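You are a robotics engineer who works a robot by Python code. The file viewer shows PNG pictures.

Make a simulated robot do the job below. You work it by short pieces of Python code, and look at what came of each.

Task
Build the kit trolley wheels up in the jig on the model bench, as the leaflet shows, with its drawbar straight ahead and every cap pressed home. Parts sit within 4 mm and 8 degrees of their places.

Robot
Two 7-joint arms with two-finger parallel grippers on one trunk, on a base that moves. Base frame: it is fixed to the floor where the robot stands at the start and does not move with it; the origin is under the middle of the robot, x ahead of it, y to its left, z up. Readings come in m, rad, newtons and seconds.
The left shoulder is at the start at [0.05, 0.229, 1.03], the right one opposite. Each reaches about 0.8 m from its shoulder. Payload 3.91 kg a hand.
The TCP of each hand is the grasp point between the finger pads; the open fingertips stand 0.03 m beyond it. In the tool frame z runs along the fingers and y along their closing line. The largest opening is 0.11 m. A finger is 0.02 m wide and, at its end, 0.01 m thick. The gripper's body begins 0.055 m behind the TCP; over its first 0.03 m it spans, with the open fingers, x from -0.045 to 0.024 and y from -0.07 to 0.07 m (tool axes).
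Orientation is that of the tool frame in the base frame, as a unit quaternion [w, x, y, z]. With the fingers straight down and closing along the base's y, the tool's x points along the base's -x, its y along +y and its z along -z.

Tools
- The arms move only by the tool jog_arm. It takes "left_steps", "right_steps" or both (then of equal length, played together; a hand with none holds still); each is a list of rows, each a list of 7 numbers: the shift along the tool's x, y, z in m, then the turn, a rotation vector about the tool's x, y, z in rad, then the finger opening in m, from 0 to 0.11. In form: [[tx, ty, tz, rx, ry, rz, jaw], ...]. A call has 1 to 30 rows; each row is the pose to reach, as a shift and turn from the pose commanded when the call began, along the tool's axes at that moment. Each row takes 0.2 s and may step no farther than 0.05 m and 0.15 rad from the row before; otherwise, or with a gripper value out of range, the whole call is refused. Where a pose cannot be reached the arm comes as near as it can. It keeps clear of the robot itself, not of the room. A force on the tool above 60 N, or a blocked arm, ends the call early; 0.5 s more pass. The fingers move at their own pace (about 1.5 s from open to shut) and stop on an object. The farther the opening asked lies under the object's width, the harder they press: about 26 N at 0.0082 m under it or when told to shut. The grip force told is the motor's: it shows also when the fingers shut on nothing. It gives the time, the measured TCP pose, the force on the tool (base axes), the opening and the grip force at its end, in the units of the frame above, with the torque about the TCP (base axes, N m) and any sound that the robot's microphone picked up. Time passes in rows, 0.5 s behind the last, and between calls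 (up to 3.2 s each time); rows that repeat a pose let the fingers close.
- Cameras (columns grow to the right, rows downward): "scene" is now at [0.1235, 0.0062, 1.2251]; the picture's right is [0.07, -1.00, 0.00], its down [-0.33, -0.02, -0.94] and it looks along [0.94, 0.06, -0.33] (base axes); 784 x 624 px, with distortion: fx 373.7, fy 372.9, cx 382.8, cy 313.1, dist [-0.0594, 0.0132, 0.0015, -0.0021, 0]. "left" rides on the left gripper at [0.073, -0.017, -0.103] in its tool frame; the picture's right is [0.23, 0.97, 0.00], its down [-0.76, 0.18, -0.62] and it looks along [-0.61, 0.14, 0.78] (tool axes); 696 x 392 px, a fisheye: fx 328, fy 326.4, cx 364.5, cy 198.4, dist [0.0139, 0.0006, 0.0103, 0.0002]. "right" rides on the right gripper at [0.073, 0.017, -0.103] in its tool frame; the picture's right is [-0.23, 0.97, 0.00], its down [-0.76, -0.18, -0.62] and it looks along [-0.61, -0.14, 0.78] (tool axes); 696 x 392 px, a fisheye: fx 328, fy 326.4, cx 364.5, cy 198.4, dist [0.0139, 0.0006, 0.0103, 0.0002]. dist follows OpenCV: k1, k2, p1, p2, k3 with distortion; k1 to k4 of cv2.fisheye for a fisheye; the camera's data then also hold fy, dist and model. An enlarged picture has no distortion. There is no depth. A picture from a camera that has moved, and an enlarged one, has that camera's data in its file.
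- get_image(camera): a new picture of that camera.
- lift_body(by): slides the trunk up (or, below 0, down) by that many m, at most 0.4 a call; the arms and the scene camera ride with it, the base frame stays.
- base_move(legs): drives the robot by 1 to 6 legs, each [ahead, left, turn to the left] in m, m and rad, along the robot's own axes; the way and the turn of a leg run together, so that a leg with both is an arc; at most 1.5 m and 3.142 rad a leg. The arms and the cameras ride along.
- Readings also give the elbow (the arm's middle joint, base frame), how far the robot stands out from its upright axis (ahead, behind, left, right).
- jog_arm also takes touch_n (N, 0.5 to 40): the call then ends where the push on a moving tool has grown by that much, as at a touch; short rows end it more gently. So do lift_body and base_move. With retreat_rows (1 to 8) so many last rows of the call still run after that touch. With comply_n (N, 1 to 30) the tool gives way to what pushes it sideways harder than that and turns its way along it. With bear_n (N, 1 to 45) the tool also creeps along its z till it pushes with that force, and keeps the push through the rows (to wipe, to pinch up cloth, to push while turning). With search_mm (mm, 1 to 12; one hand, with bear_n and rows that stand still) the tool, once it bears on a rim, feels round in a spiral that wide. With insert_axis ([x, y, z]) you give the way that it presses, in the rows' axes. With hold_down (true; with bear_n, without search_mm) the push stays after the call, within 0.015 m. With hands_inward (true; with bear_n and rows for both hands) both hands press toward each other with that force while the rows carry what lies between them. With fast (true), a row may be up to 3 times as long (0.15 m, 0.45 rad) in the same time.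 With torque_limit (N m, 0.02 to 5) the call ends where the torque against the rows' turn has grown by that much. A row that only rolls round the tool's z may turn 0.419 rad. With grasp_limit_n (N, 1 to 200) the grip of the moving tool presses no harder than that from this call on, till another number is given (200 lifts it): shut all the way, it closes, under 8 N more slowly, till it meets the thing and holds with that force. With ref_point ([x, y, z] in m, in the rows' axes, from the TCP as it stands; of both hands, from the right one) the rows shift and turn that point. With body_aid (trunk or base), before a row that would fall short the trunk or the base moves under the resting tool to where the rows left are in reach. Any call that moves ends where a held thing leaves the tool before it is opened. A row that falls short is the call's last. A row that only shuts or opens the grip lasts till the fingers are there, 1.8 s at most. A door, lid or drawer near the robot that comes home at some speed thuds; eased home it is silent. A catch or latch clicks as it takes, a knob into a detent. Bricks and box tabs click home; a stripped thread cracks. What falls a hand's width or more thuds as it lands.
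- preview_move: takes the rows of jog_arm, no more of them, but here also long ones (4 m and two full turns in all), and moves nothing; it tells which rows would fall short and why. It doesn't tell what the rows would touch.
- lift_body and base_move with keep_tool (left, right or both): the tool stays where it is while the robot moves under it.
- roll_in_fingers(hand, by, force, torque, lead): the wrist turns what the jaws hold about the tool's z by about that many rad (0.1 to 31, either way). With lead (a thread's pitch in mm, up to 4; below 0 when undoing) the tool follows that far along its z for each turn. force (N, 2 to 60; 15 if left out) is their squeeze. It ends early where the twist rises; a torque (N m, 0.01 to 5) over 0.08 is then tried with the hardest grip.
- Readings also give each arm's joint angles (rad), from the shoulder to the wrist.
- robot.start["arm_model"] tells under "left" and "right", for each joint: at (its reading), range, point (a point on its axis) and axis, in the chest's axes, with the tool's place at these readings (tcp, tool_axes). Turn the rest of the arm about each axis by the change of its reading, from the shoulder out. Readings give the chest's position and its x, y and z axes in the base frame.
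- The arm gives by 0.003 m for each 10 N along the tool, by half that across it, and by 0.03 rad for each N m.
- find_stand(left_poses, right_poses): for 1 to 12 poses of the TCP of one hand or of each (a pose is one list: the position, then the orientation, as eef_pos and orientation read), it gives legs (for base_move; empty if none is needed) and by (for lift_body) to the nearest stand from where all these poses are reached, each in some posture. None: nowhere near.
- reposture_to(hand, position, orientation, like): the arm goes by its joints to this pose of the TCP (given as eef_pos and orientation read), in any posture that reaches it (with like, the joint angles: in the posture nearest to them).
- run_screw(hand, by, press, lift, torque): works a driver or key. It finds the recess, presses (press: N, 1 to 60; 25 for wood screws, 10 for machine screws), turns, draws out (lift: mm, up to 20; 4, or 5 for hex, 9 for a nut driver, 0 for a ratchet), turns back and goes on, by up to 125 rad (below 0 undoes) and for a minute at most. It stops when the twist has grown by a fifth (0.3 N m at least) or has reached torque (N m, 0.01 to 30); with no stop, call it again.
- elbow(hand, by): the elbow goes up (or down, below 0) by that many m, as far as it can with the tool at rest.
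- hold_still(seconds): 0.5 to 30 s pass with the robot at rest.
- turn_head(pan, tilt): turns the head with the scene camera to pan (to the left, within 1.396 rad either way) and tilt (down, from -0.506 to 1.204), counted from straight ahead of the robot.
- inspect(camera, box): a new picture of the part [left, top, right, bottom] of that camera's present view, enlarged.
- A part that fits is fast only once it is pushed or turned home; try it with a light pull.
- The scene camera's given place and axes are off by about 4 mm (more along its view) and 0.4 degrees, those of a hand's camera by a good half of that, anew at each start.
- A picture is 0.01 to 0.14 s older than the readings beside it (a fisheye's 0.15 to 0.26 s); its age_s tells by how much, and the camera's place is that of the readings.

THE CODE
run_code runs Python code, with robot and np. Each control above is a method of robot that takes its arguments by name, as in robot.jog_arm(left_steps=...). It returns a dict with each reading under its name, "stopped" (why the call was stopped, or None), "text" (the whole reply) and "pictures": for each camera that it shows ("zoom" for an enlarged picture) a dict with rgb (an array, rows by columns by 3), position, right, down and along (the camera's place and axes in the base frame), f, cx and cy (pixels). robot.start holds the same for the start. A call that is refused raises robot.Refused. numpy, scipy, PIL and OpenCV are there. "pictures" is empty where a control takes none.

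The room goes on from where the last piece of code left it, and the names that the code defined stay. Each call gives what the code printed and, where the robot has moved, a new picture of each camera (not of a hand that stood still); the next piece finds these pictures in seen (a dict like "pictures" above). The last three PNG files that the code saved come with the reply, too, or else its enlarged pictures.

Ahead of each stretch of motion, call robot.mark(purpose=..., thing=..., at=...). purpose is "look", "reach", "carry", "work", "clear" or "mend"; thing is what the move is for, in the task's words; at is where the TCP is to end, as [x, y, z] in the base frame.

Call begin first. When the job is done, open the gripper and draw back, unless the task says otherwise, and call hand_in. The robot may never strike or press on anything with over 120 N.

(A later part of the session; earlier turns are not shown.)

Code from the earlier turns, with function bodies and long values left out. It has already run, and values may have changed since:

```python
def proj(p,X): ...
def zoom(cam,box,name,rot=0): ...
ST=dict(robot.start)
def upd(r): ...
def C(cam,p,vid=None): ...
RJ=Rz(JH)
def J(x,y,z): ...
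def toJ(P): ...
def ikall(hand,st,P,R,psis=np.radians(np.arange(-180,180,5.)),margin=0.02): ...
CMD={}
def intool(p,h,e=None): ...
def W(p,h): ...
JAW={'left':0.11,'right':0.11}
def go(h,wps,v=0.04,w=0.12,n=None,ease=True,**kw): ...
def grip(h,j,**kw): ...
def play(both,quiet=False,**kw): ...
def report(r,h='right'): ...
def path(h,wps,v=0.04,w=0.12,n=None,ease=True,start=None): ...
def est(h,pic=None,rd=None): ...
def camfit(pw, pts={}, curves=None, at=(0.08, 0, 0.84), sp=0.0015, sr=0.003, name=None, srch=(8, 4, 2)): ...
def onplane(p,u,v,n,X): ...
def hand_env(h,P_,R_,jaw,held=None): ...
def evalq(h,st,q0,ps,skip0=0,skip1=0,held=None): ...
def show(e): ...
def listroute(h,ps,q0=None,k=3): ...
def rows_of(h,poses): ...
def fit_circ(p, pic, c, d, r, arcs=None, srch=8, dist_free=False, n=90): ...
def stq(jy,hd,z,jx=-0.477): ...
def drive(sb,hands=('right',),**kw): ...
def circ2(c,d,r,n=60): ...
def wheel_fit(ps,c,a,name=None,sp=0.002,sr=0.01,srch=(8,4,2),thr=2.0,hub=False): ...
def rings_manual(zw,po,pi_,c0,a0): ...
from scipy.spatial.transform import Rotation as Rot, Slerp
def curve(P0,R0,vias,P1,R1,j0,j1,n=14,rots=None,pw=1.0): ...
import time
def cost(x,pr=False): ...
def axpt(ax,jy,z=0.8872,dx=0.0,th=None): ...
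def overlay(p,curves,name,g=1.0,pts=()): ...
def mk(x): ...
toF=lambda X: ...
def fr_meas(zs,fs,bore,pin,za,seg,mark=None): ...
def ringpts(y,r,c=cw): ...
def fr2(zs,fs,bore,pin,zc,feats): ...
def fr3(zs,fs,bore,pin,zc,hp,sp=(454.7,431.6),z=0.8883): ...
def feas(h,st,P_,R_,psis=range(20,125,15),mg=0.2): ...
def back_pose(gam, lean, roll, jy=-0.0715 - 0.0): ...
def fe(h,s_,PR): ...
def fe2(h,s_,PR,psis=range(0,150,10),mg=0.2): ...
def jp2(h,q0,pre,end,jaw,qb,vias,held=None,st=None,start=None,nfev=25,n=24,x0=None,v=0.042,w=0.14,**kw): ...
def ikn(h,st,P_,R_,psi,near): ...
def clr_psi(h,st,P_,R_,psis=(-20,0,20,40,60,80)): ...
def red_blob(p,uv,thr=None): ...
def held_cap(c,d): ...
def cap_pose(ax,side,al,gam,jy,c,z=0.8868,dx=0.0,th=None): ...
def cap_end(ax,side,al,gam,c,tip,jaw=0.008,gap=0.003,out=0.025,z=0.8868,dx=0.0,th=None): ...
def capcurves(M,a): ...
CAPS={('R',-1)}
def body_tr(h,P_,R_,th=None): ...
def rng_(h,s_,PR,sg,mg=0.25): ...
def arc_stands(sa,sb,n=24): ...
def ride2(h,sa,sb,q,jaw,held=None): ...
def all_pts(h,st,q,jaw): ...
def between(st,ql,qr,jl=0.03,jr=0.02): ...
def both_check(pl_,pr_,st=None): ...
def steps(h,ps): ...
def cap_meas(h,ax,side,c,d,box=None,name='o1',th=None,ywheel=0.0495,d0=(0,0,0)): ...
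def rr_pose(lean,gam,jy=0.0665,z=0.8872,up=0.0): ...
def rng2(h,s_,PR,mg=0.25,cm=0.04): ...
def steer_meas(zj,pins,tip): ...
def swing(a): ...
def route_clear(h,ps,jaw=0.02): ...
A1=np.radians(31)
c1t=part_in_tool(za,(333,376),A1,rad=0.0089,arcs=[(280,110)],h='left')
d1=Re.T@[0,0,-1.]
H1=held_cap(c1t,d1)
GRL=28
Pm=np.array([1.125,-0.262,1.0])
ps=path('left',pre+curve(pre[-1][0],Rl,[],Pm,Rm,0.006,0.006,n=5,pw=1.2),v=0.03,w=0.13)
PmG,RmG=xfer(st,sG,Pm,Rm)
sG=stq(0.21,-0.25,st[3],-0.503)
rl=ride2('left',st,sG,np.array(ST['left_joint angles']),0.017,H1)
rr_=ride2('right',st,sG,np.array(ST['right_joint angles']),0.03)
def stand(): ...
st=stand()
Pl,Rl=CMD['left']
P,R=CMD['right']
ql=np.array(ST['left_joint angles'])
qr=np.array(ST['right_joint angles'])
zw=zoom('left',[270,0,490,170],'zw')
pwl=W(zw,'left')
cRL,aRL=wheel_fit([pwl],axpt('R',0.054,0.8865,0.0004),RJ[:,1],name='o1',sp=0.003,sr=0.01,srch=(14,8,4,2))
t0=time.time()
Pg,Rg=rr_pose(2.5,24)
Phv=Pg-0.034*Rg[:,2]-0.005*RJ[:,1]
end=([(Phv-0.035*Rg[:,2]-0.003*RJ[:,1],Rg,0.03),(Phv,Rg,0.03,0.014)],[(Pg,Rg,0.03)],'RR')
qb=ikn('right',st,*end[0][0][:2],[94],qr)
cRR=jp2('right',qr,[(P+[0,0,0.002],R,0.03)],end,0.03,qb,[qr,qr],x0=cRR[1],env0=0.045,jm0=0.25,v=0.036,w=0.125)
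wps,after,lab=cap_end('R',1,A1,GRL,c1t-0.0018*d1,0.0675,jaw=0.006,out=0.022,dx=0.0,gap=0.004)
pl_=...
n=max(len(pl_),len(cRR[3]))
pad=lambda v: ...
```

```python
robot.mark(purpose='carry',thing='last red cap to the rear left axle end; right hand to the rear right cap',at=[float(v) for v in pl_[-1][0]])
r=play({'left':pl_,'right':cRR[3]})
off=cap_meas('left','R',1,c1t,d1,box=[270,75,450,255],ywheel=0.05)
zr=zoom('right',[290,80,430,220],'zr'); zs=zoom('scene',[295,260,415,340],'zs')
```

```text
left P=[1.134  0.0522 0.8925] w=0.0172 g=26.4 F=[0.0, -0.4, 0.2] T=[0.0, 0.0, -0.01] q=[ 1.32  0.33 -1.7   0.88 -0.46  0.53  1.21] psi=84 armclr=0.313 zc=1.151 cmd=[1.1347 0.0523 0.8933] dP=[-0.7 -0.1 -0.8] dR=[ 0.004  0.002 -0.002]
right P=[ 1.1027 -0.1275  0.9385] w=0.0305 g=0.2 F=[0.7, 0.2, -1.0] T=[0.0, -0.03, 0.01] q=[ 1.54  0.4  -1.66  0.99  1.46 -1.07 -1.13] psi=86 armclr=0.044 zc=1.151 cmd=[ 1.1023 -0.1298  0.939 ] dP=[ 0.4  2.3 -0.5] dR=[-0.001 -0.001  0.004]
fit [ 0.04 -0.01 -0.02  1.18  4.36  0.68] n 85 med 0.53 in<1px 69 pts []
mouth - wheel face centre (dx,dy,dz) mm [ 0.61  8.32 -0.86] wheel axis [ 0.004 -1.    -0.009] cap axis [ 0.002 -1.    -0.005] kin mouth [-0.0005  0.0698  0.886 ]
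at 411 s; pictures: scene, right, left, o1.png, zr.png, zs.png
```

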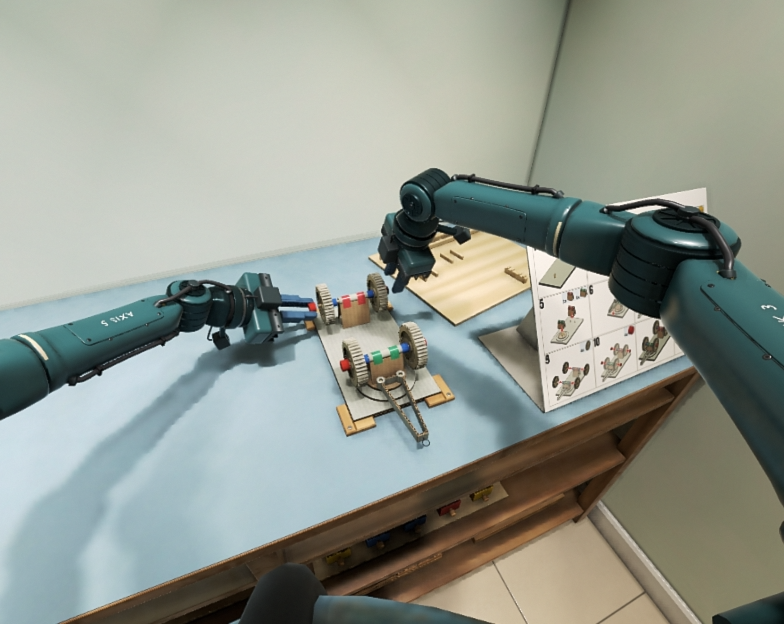

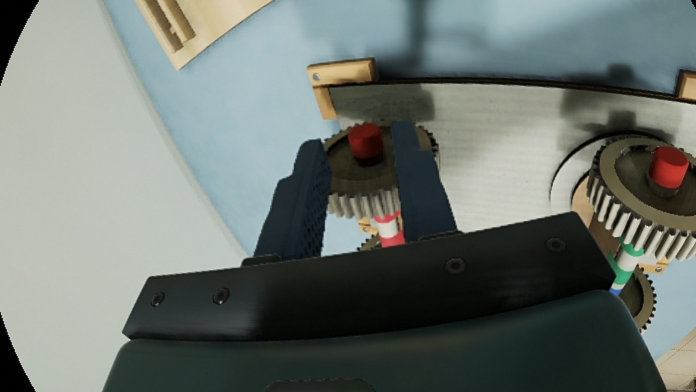

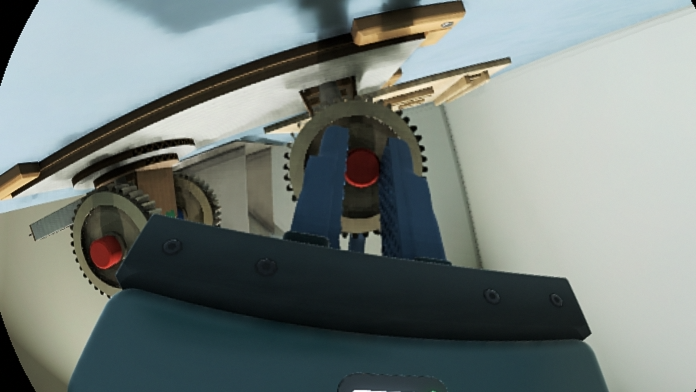

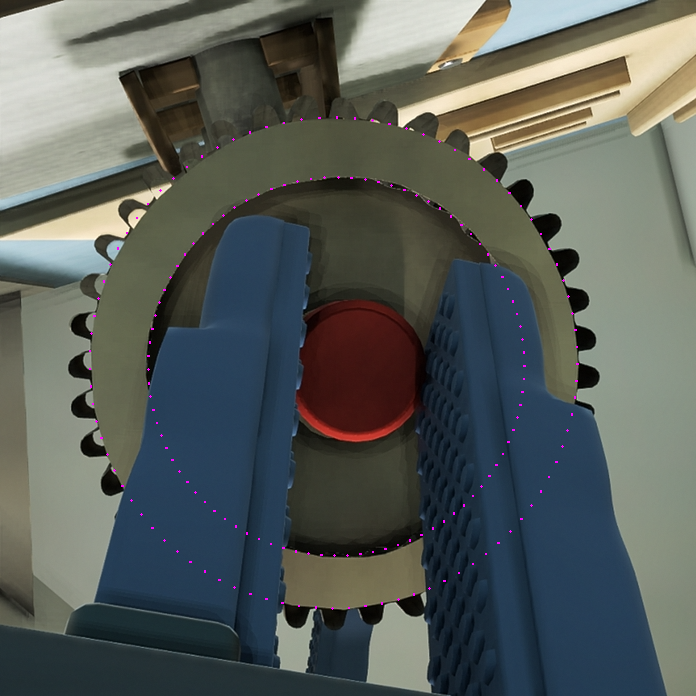

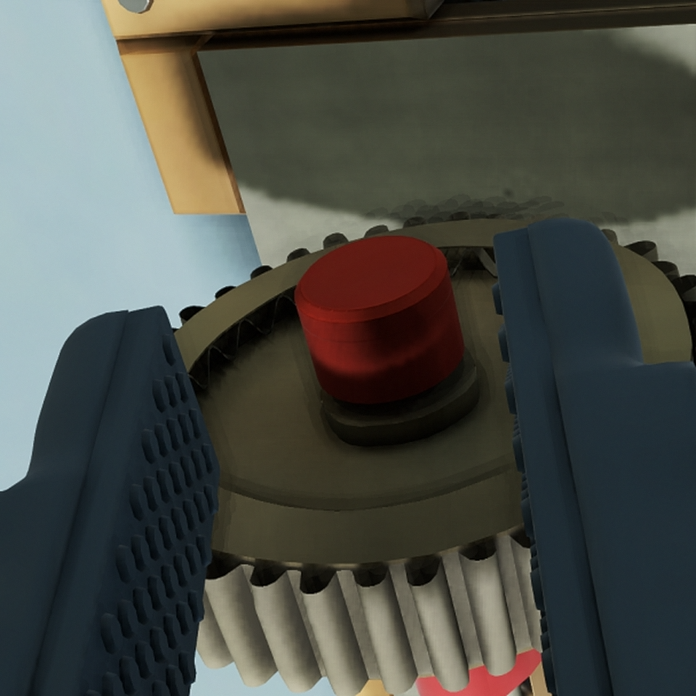

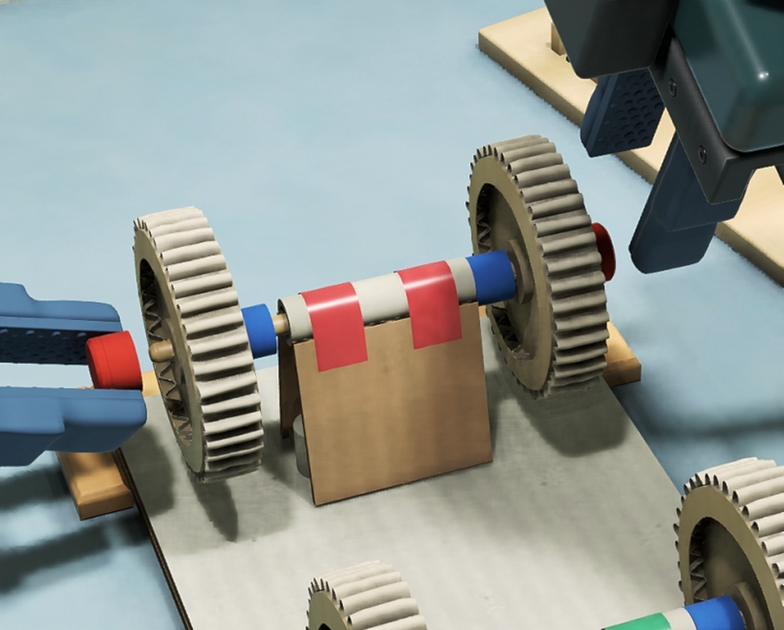

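```python
ph=intool(zr,'right'); ph['rgb']=zr['rgb']; Pe,Re=est('right',zr); aT=Re.T@RJ[:,1]
c0=Re.T@(axpt('R',-0.0722,0.8866,0.0003)-Pe)
cb,rb_,e=fit_circ(ph,zr,onplane(ph,370,273,aT,c0),aT,0.0079,srch=6); print('back face',cb,rb_,e,'kin',c0)
cw_,aw=wheel_fit([ph],Re.T@(axpt('R',-0.0485,0.8862,0.0003)-Pe),aT,sp=0.003,sr=0.01,srch=(10,6,3,2),name='o1'); print('wheel',cw_,'kin',Re.T@(axpt('R',-0.0485,0.8862,0.0003)-Pe))
overlay(ph,[circ2(cb,aT,rb_,50),circ2(cb+0.001*aT,aT,0.009,50),circ2(cb+0.012*aT,aT,0.009,50)],'o2',0.6)
for jy in (-0.0715,-0.0725,-0.0735): print(jy,toJ(onplane(W(zr,'right'),*proj(ph,cb)[0],RJ[:,1],J(0,jy,0))))
zs2=zoom('scene',[298,290,338,325],'zs2')
```

```text
back face [-0.0036  0.0016  0.0546] 0.007866533333137011 0.5553597798586287 kin [-0.0037  0.0001  0.057 ]
fit [ 0.8   1.02 -0.34  0.17  2.91  5.6 ] n 77 med 0.45 in<1px 62 pts []
wheel [-0.0266  0.0012  0.0581] kin [-0.0274  0.0002  0.0584]
-0.0715 [ 0.1582 -0.0715  0.8867]
-0.0725 [ 0.1573 -0.0725  0.8883]
-0.0735 [ 0.1563 -0.0735  0.8899]
at 411 s; pictures: o1.png, o2.png, zs2.png
```

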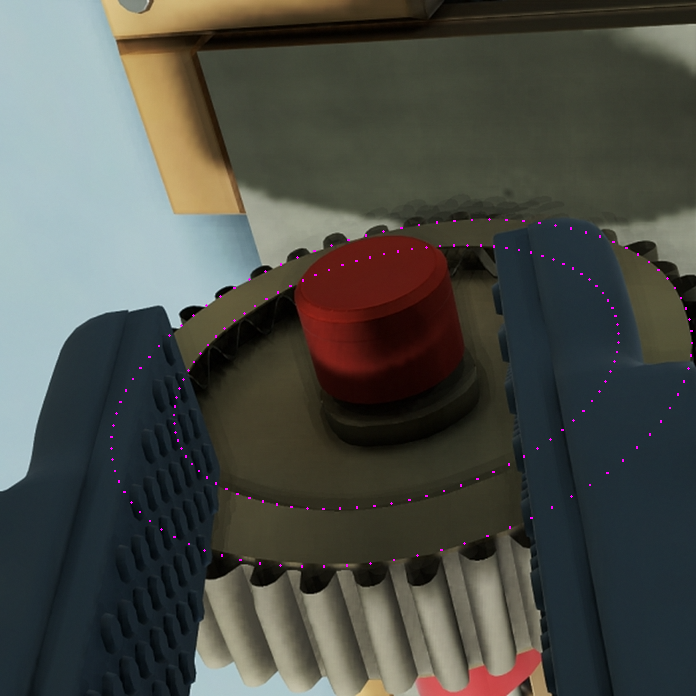

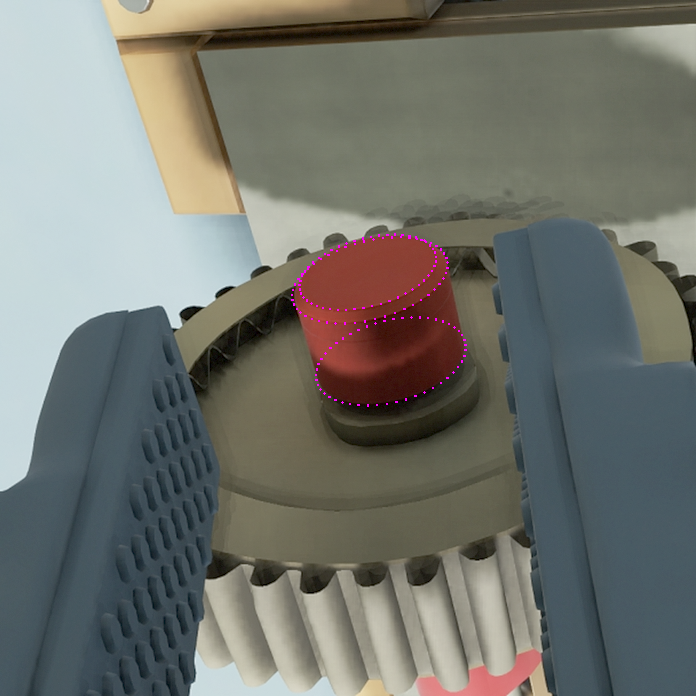

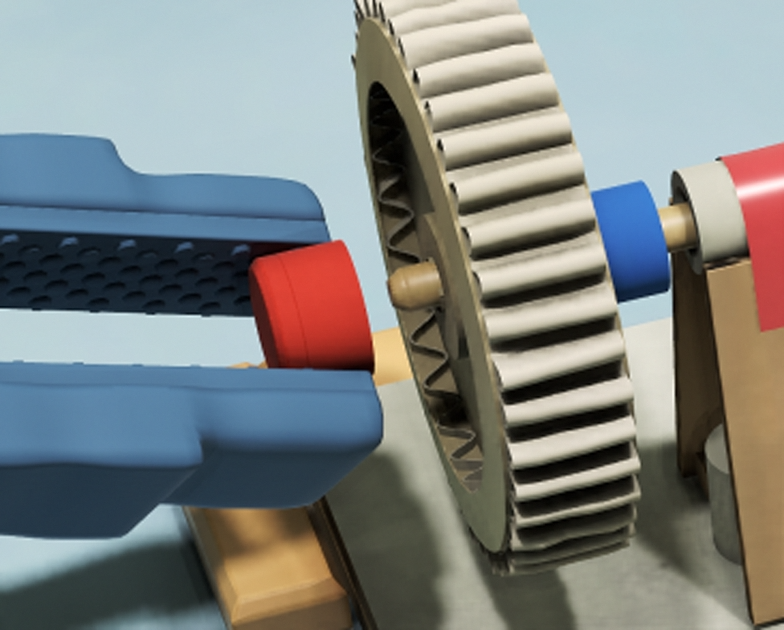

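```python
P,R=CMD['right']; Pl,Rl=CMD['left']
Pn=P+R@[-0.0022,0.0005,0.033]
pr_=path('right',[(P+R@[-0.0012,0.0005,0.02],R,0.03,0.01),(Pn,R,0.03,0.005)])
Pln=Pl+RJ@[-0.0005,-0.003,0.0013]; pl_=path('left',[(Pln,Rl,0.006)],n=4)
robot.mark(purpose='reach',thing='rear right cap, to back the axle',at=[float(v) for v in Pn])
r=play({'left':pl_,'right':pr_},touch_n=4); print(r['stopped'])
zr=zoom('right',[300,100,420,220],'zr')
ph=intool(zr,'right'); ph['rgb']=zr['rgb']; Pe,Re=est('right',zr); aT=Re.T@RJ[:,1]
c0=np.array([-0.0016,0.0008,0.023]); cb,rb_,e=fit_circ(ph,zr,c0,aT,0.0079,srch=16); print('back face',cb,rb_,e)
overlay(ph,[circ2(cb,aT,rb_,50),circ2(cb+0.012*aT,aT,0.009,50)],'o2',0.6)
```

```text
left P=[1.1341 0.051  0.8944] w=0.0172 g=25.9 F=[0.0, 0.0, -0.1] T=[0.02, -0.05, -0.01] q=[ 1.32  0.33 -1.7   0.88 -0.46  0.52  1.22] psi=86 armclr=0.313 zc=1.151 cmd=[1.134  0.0494 0.8946] dP=[ 0.1  1.6 -0.2] dR=[ 0.001  0.001 -0.001]
right P=[ 1.116  -0.1264  0.9101] w=0.0305 g=0.1 F=[-1.1, 0.1, 0.2] T=[0.01, 0.0, -0.02] q=[ 1.48  0.33 -1.65  0.86  1.46 -1.03 -1.19] psi=87 armclr=0.043 zc=1.151 cmd=[ 1.1155 -0.1271  0.9087] dP=[0.5 0.7 1.4] dR=[-0.    -0.002  0.002]
None
back face [-0.0015  0.0015  0.0232] 0.008875933276749454 0.6315181126745999
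at 413 s; pictures: scene, right, zr.png, o2.png
```

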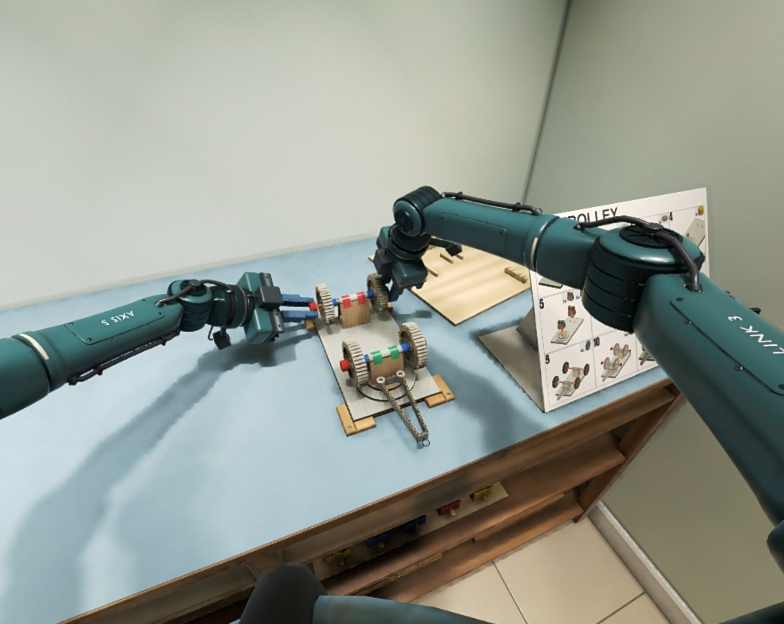

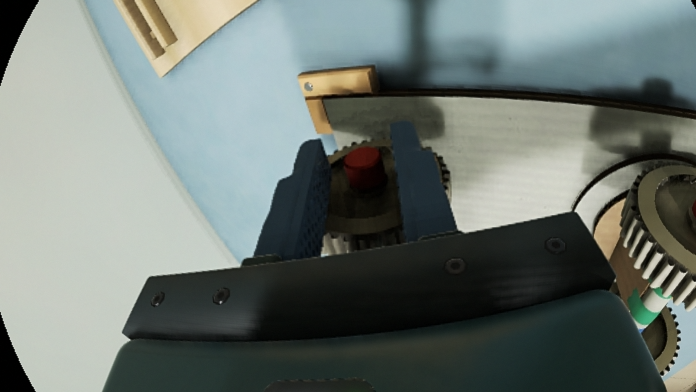

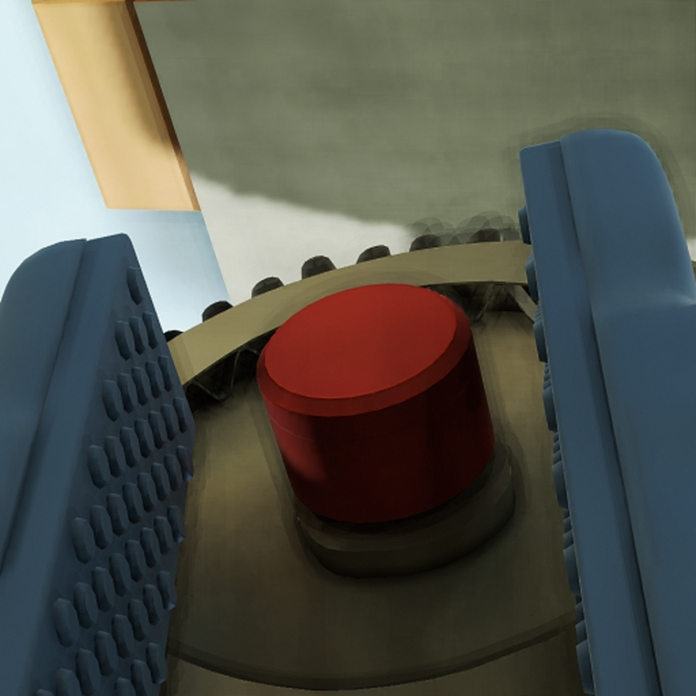

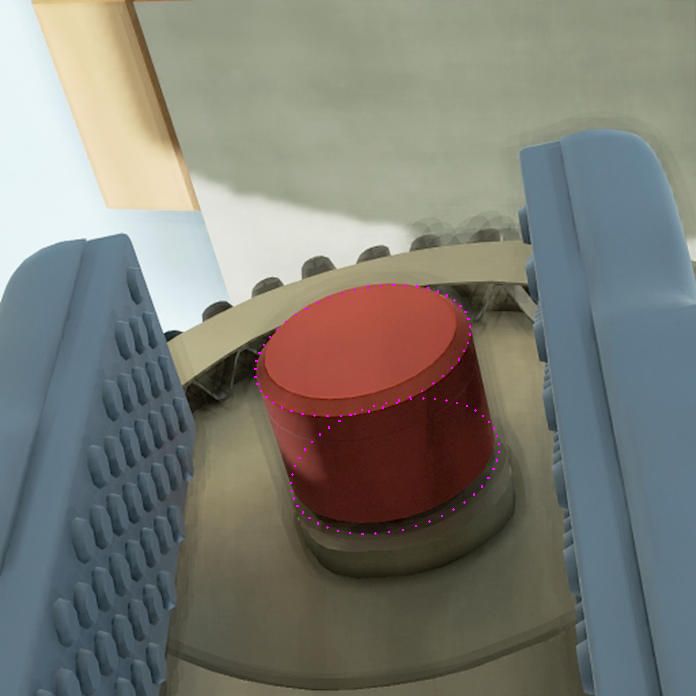

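```python
r=grip('right',0.006)
off=cap_meas('left','R',1,c1t,d1,box=[270,75,450,255],ywheel=0.05,name=None)
zs2=zoom('scene',[298,290,338,325],'zs2'); zr=zoom('right',[300,100,420,220],'zr')
```

```text
right P=[ 1.1159 -0.1264  0.9101] w=0.0173 g=25.7 F=[-1.2, 0.7, 0.1] T=[0.01, -0.01, 0.0] q=[ 1.48  0.33 -1.65  0.86  1.46 -1.03 -1.19] psi=87 armclr=0.043 zc=1.151 cmd=[ 1.1155 -0.1271  0.9087] dP=[0.4 0.7 1.4] dR=[-0.    -0.002  0.002]
    heard: snap
fit [ 0.02 -0.01 -0.04  0.72  2.68  0.43] n 86 med 0.61 in<1px 65 pts []
mouth - wheel face centre (dx,dy,dz) mm [0.22 6.66 0.09] wheel axis [ 0.002 -1.    -0.007] cap axis [ 0.003 -1.    -0.005] kin mouth [-0.0003  0.0683  0.8874]
at 414 s; pictures: scene, right, za.png, zs2.png, zr.png
```

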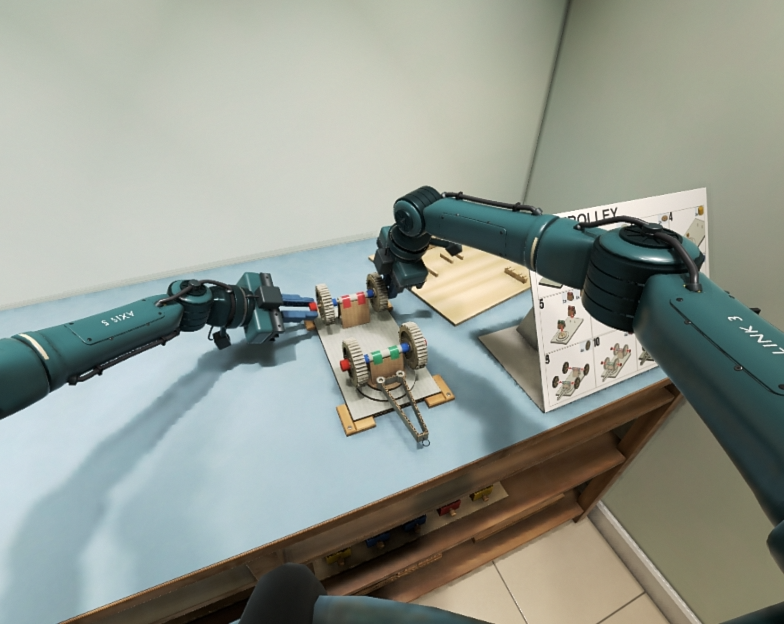

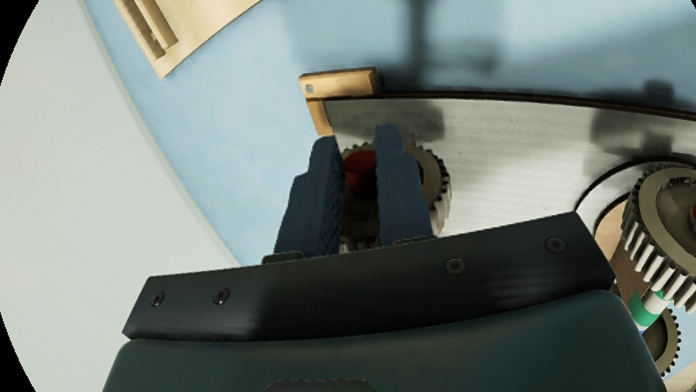

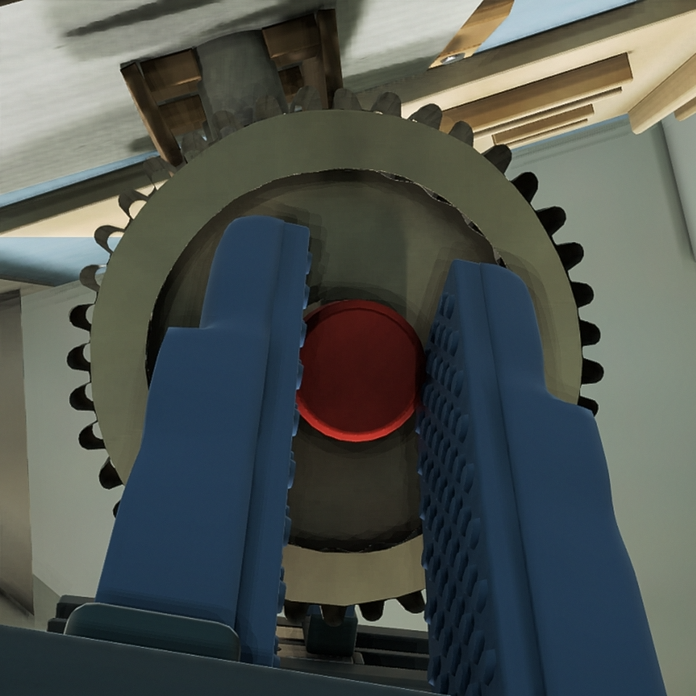

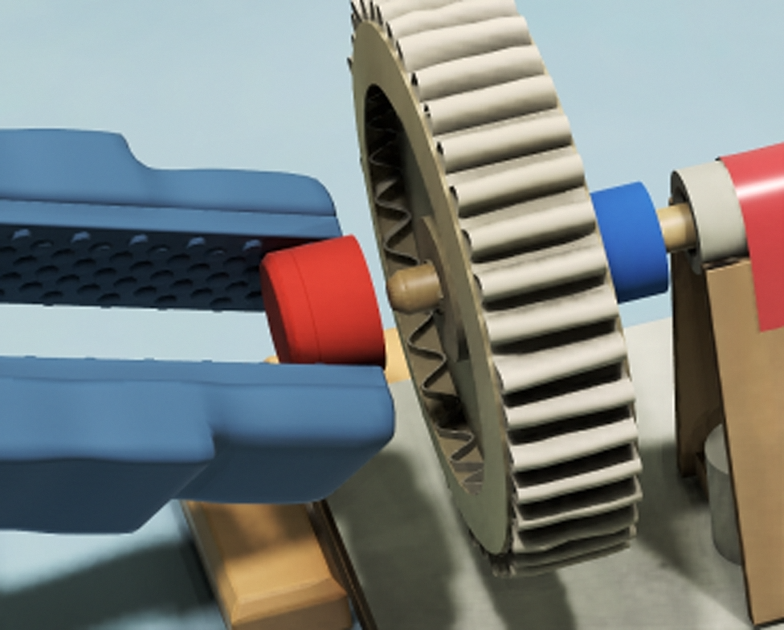

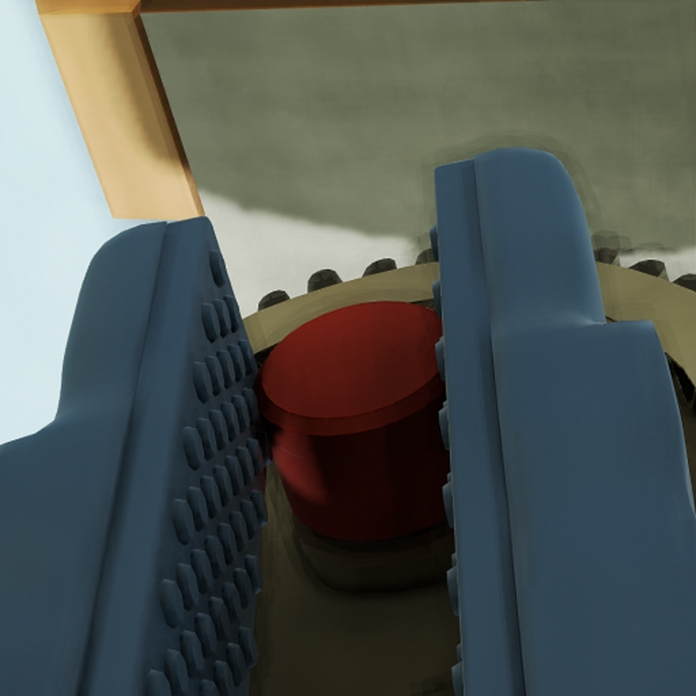

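```python
Pl,Rl=CMD['left']; Pl0=Pl.copy(); P1=Pl+RJ@[-0.0002,-0.001,0.0004]; Pn=P1+RJ@[0,-0.0125,0]
robot.mark(purpose='work',thing='red cap on the rear left axle end',at=[float(v) for v in Pn])
r=go('left',[(P1,Rl,0.006,0.001),(Pn,Rl,0.006,0.0013)],touch_n=7); report(r,'right'); print(r['stopped'],(CMD['left'][0]-Pl0)@RJ)
print('left F along axle',np.array(ST['left_force'])@RJ,'right',np.array(ST['right_force'])@RJ)
off=cap_meas('left','R',1,c1t,d1,box=[270,75,450,255],ywheel=0.047,name=None)
zs=zoom('scene',[295,260,415,340],'zs')
```

```text
left P=[1.1319 0.0369 0.8944] w=0.0172 g=26.3 F=[1.6, 4.6, 0.4] T=[-0.05, 0.0, 0.04] q=[ 1.33  0.3  -1.71  0.87 -0.46  0.51  1.23] psi=86 armclr=0.315 zc=1.151 cmd=[1.1329 0.0359 0.895 ] dP=[-1.   1.  -0.6] dR=[ 0.004 -0.001  0.003]
    heard: snap
right P=[ 1.1164 -0.1272  0.9112] w=0.0173 g=25.2 F=[-0.6, -2.2, 0.0] T=[-0.05, 0.03, 0.01] q=[ 1.48  0.33 -1.65  0.86  1.46 -1.03 -1.19] psi=87 armclr=0.043 zc=1.151 cmd=[ 1.1155 -0.1271  0.9087] dP=[ 0.9 -0.1  2.5] dR=[-0.006 -0.004  0.001]
    heard: snap
None [-0.0002 -0.0135  0.0004]
left F along axle [1.2767 4.7    0.4   ] right [-0.4458 -2.2364  0.    ]
fit [0.01 0.   0.01 0.03 5.17 0.03] n 92 med 0.57 in<1px 75 pts []
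mouth - wheel face centre (dx,dy,dz) mm [-0.41 -0.42  0.39] wheel axis [ 0.007 -1.    -0.012] cap axis [ 0.007 -1.    -0.006] kin mouth [-0.0016  0.0544  0.8877]
at 417 s; pictures: scene, left, za.png, zs.png
```

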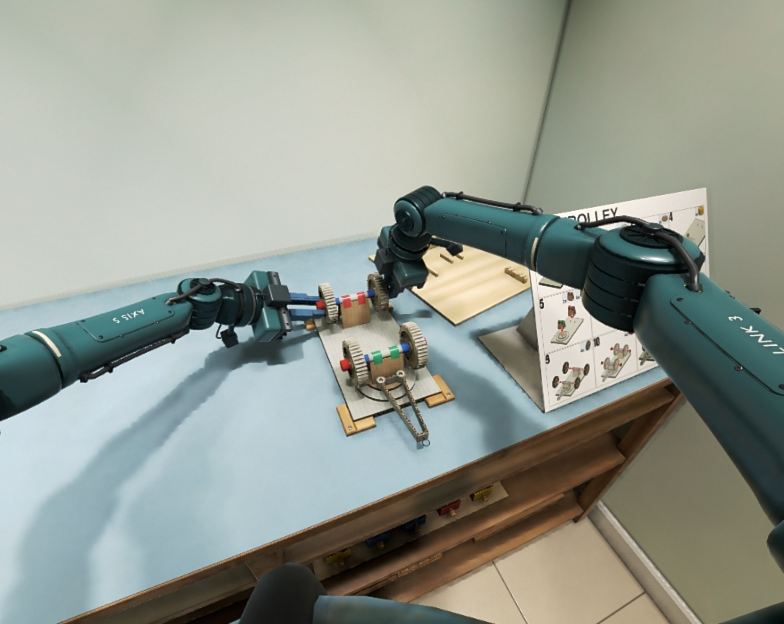

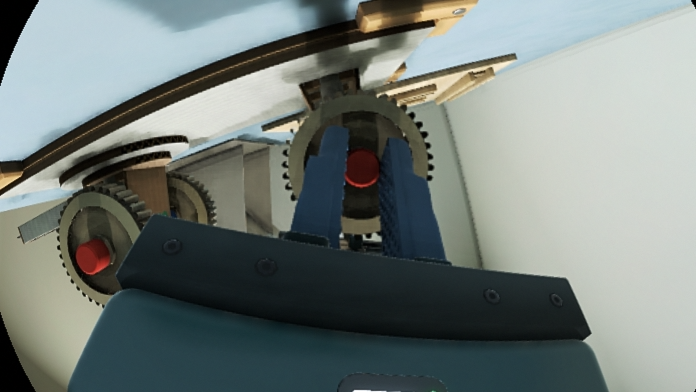

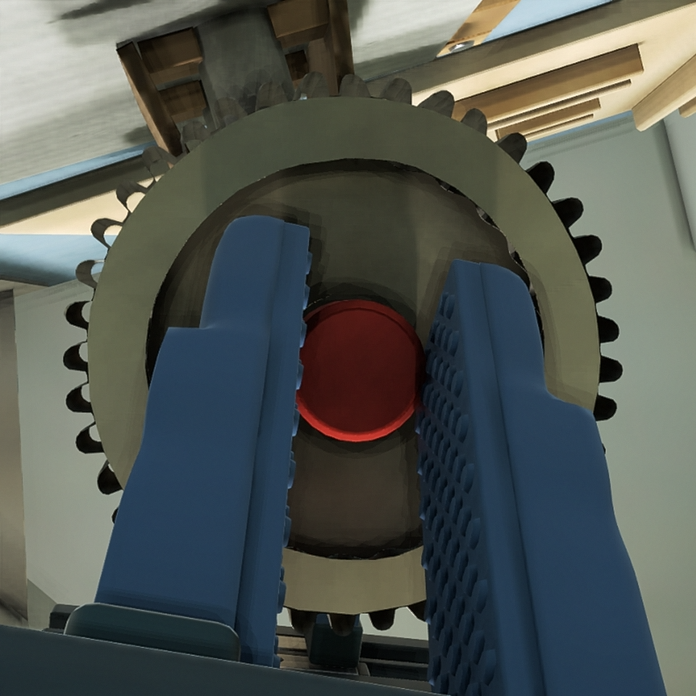

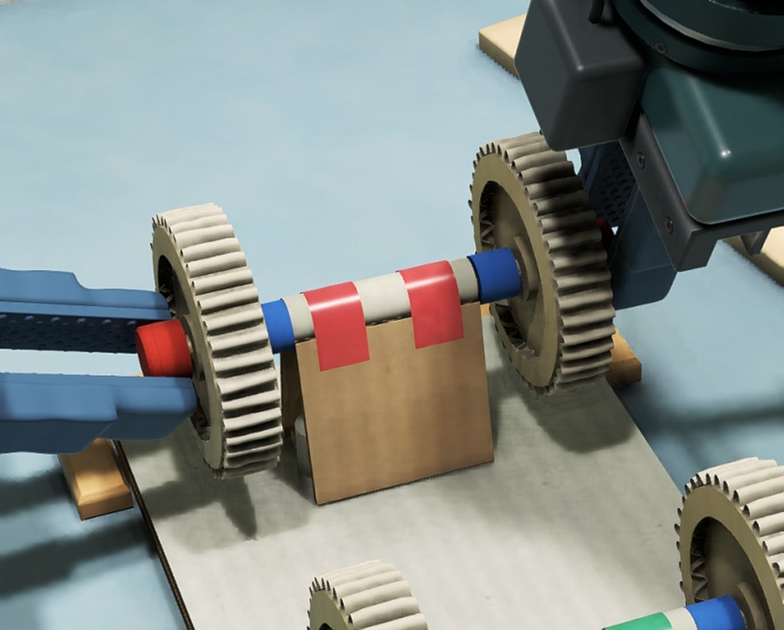

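```python
Pl,Rl=CMD['left']; Pn=Pl+RJ@[0,0.0062,0]
robot.mark(purpose='work',thing='light pull on the rear caps',at=[float(v) for v in Pn])
r=play({'left':path('left',[(Pn,Rl,0.006)],n=4,ease=False)}); report(r,'right')
print('left F along axle',np.array(ST['left_force'])@RJ,'right',np.array(ST['right_force'])@RJ)
zs=zoom('scene',[295,260,415,340],'zs')
```

```text
left P=[1.131  0.0403 0.8944] w=0.0172 g=25.9 F=[1.2, -2.1, 0.3] T=[-0.01, 0.01, 0.09] q=[ 1.33  0.31 -1.71  0.88 -0.46  0.5   1.23] psi=85 armclr=0.317 zc=1.151 cmd=[1.1333 0.0421 0.895 ] dP=[-2.3 -1.8 -0.6] dR=[ 0.001 -0.001  0.004]
right P=[ 1.1178 -0.125   0.91  ] w=0.0173 g=26.0 F=[0.2, 1.2, -0.5] T=[0.06, 0.0, 0.07] q=[ 1.48  0.33 -1.65  0.86  1.46 -1.03 -1.19] psi=86 armclr=0.044 zc=1.151 cmd=[ 1.1155 -0.1271  0.9087] dP=[2.3 2.1 1.3] dR=[ 0.002 -0.002  0.006]
left F along axle [ 1.3429 -2.0116  0.3   ] right [ 0.1162  1.211  -0.5   ]
at 418 s; pictures: scene, left, zs.png
```

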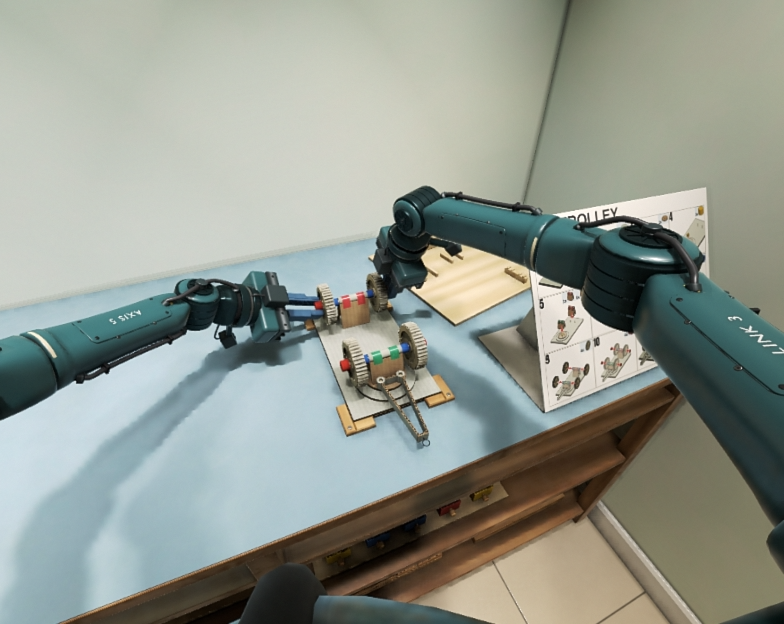

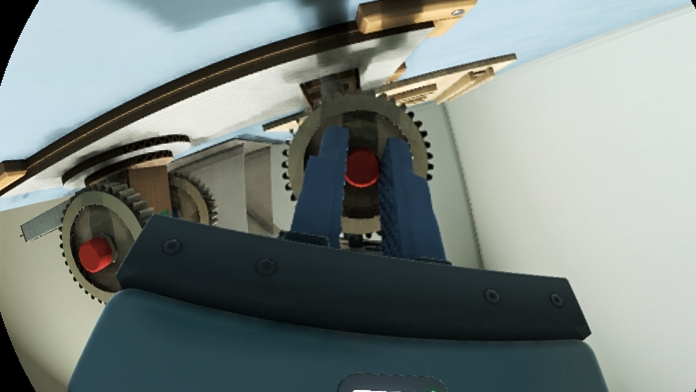

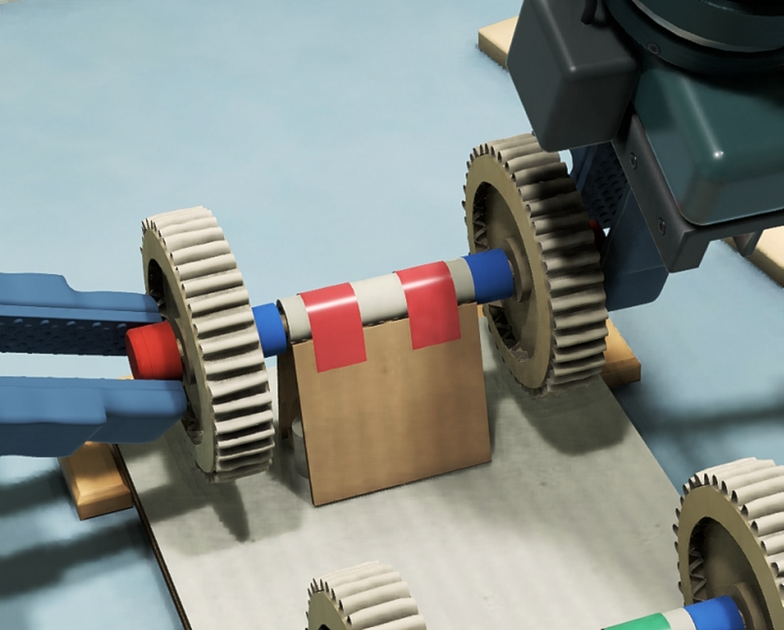

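```python
CAPS.add(('R',1)); st=stand()
Pl,Rl=CMD['left']; P,R=CMD['right']; Pn=Pl+RJ@[0,-0.003,0]
JAW['left']=0.03; JAW['right']=0.03
Ple=Pn+np.array([-0.05,0.12,0.13]); Pre=P+np.array([-0.06,0.02,0.165])
rl_=path('left',curve(Pn,Rl,[Pn-0.035*Rl[:,2]],Ple,Rl,0.03,0.03,n=8),v=0.028,start=(Pn,Rl))
rr_=path('right',curve(P,R,[P-0.03*R[:,2]-0.002*RJ[:,1],P-0.07*R[:,2]-0.002*RJ[:,1]],Pre,R,0.03,0.03,n=8),v=0.028,start=(P,R))
JAW['left']=0.006; JAW['right']=0.006
print(show(evalq('left',st,ST['left_joint angles'],rl_,3)),show(evalq('right',st,ST['right_joint angles'],rr_,3)),min(both_check(rl_,rr_)))
print([np.round(toJ(p_[0]+p_[1]@[-0.01,0,0.03])[1:],4).tolist() for p_ in rr_[:5]], hand_env('left',*rl_[-1]),hand_env('right',*rr_[-1]))
pl_=[((Pl+Pn)/2,Rl,0.006),(Pn,Rl,0.006),(Pn,Rl,0.006),(Pn,Rl,0.03),(Pn,Rl,0.03),(Pn,Rl,0.03)]+rl_
pr_=[(P,R,0.006)]*3+[(P,R,0.03)]*3+rr_
n=max(len(pl_),len(pr_)); pad=lambda v:list(v)+[v[-1]]*(n-len(v))
print(n,robot.preview_move(left_steps=rows_of('left',pad(pl_)),right_steps=rows_of('right',pad(pr_)))['text'])
```

```text
n=9 arm=0.317 armend=0.372 env=0.064 err=0.0 jm=0.659 jmend=0.659 dq=0.112 psi=76.539 q=[ 1.716  0.816 -1.906  1.552 -0.53   0.45   1.511] q4=0.946 q6=0.45 n=9 arm=0.042 armend=0.129 env=0.04 err=0.0 jm=0.683 jmend=0.683 dq=0.09 psi=87.795 q=[ 1.772  0.516 -1.59   1.278  1.521 -1.324 -0.983] q4=0.913 q6=1.324 0.14
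[[-0.0669, 0.8924], [-0.0692, 0.9138], [-0.0704, 0.9352], [-0.0697, 0.957], [-0.0668, 0.9789]] 0.14544637246303774 0.07560326271976704
15 every row is in reach
at 418 s; pictures: scene
```

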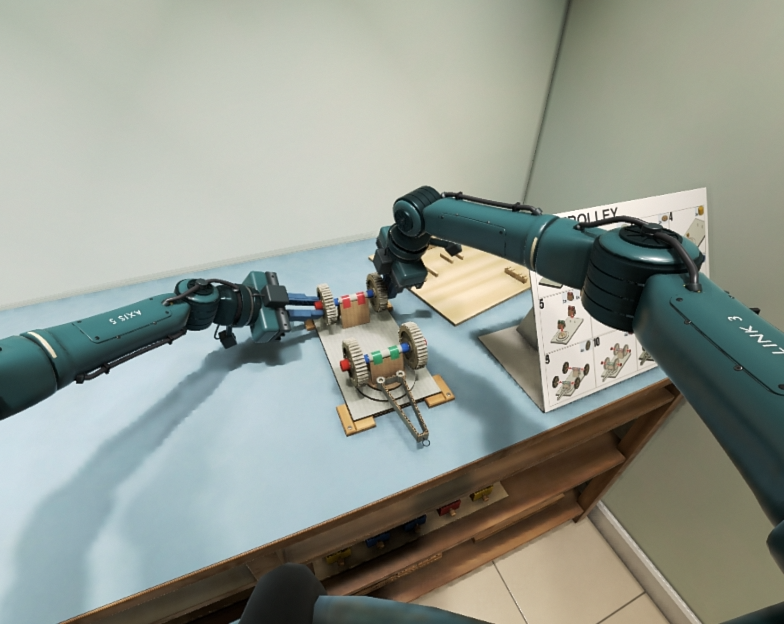

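```python
robot.mark(purpose='clear',thing='rear caps',at=[float(v) for v in Ple])
r=play({'left':pl_,'right':pr_})
zj=zoom('scene',[285,260,475,460],'zj'); zr=zoom('right',[230,0,660,240],'zr'); zl=zoom('left',[120,0,520,200],'zl')
```

```text
left P=[1.0819 0.1588 1.0263] w=0.0300 g=0.1 F=[-0.3, 0.3, 0.3] T=[-0.02, -0.04, -0.02] q=[ 1.73  0.81 -1.91  1.55 -0.53  0.46  1.53] psi=77 armclr=0.373 zc=1.145 cmd=[1.0831 0.1591 1.025 ] dP=[-1.2 -0.3  1.3] dR=[ 0.002 -0.     0.   ]
right P=[ 1.0557 -0.1034  1.073 ] w=0.0303 g=0.0 F=[-0.3, 0.4, -0.8] T=[-0.03, -0.03, -0.04] q=[ 1.8   0.51 -1.62  1.28  1.55 -1.31 -0.98] psi=87 armclr=0.129 zc=1.145 cmd=[ 1.0555 -0.1071  1.0737] dP=[ 0.2  3.7 -0.7] dR=[-0.    -0.002  0.002]
at 422 s; pictures: scene, right, left, zj.png, zr.png, zl.png
```

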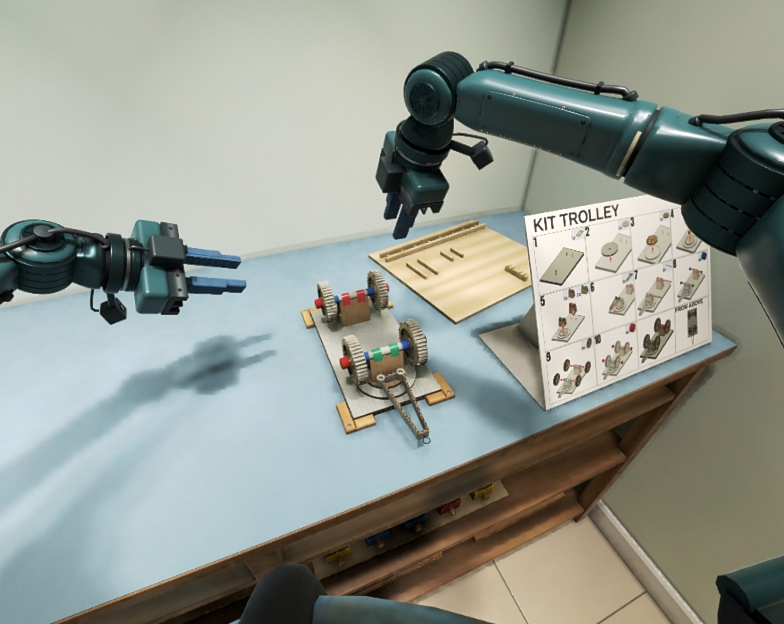

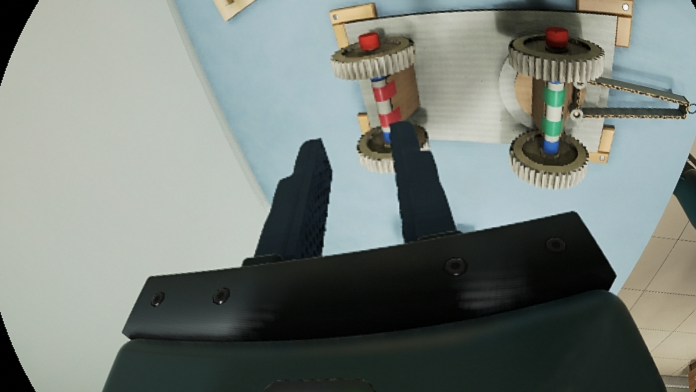

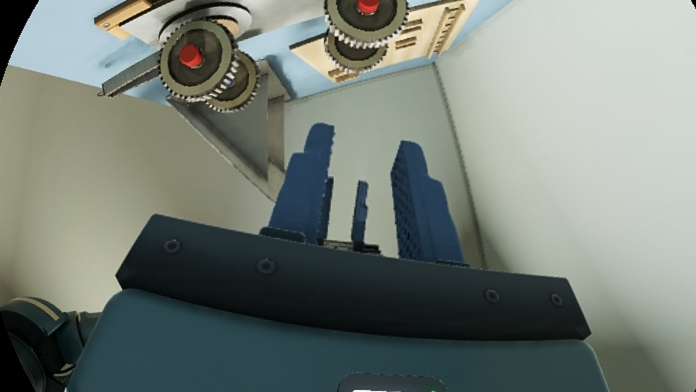

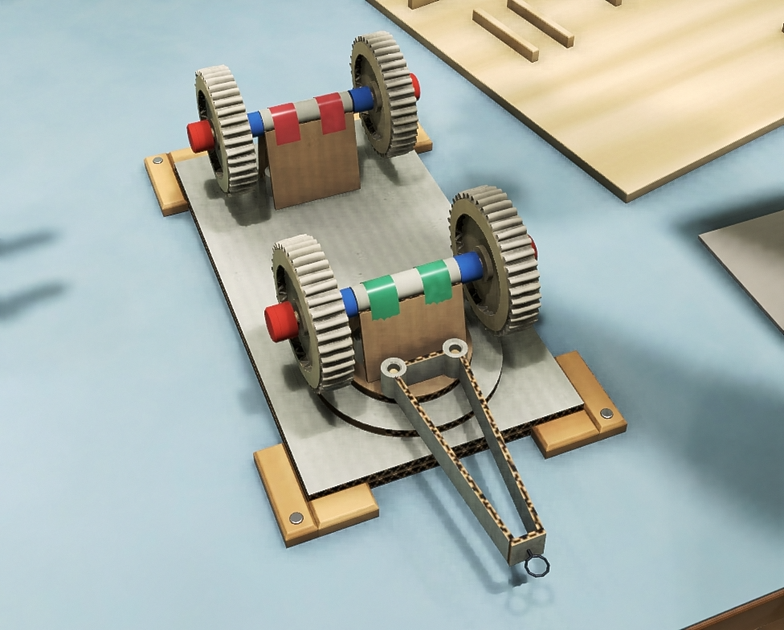

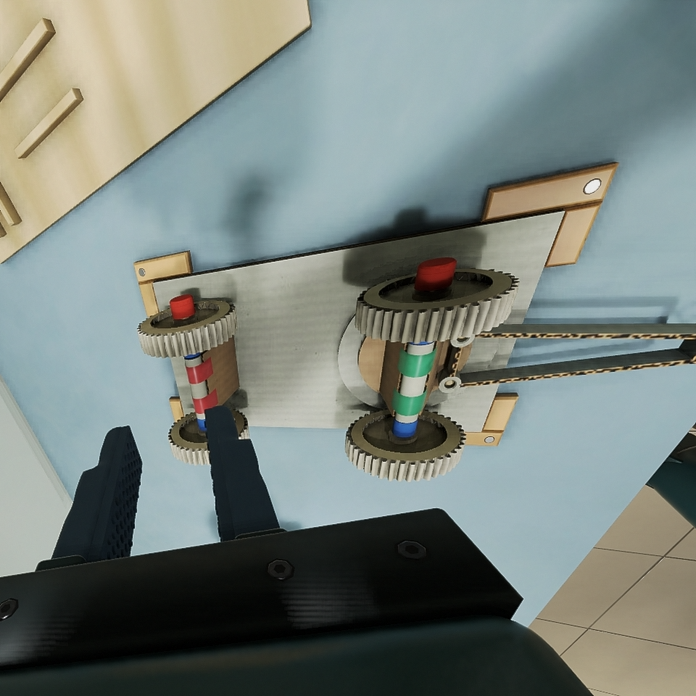

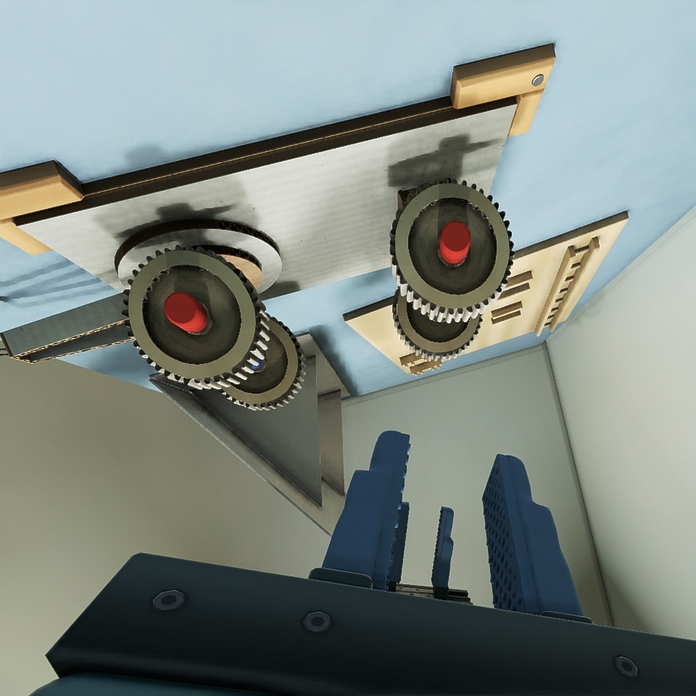

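```python
p=steer_meas(zj,[(393,367),(455,348)],(528,536)); p['rgb']=zj['rgb']
f=camfit(C('scene',zj),srch=(12,8,4,2),sp=0.003,sr=0.005)
for box,axs in (([305,265,395,335],'R'),([335,310,435,395],'F')):
    z_=zoom('scene',box,'zq'); pz=f(z_); pz['rgb']=z_['rgb']
    for s in (1,-1):
        c_,a_=wheel_fit([pz],axpt(axs,s*0.0495,0.8865,0.0003),RJ[:,1],sp=0.002,sr=0.015,srch=(8,4,2)); print(axs,s,toJ(c_),np.round(a_@RJ,3))
za=zoom('scene',[525,205,720,300],'zk1'); zb=zoom('scene',[530,275,720,410],'zk2'); zc=zoom('scene',[360,205,545,330],'zk3')
```

```text
fit [ -1.73   1.89   3.68   2.51 -10.89   2.79] n 264 med 0.13 in<1px 250 pts []
pins [-0.0288  0.018   0.864 ] [-0.0288 -0.0156  0.864 ] tip [-0.1372 -0.0013  0.862 ] angle by pins -0.0 by tip 0.5
fit [ -1.73   1.89   3.68   2.51 -10.89   2.79] n 264 med 0.13 in<1px 250 pts []
fit [ 1.42 -0.78 -3.13  1.54 -0.11 -3.08] n 126 med 0.35 in<1px 102 pts []
R 1 [0.1612 0.0488 0.8834] [0.003 1.    0.002]
fit [-0.65 -0.17 -0.36  7.7  -0.6  18.12] n 90 med 0.61 in<1px 64 pts []
R -1 [ 0.1591 -0.0497  0.8861] [-0.018  1.     0.008]
fit [ 0.14  0.39 -0.47  1.3  -0.19 10.56] n 118 med 0.46 in<1px 96 pts []
F 1 [0.0004 0.0499 0.886 ] [-0.011  1.     0.001]
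fit [ 0.64  0.47  0.07 -0.56  0.04  3.05] n 121 med 0.40 in<1px 106 pts []
F -1 [ 0.0009 -0.049   0.8866] [-0.003  1.    -0.001]
at 422 s; pictures: zk1.png, zk2.png, zk3.png
```

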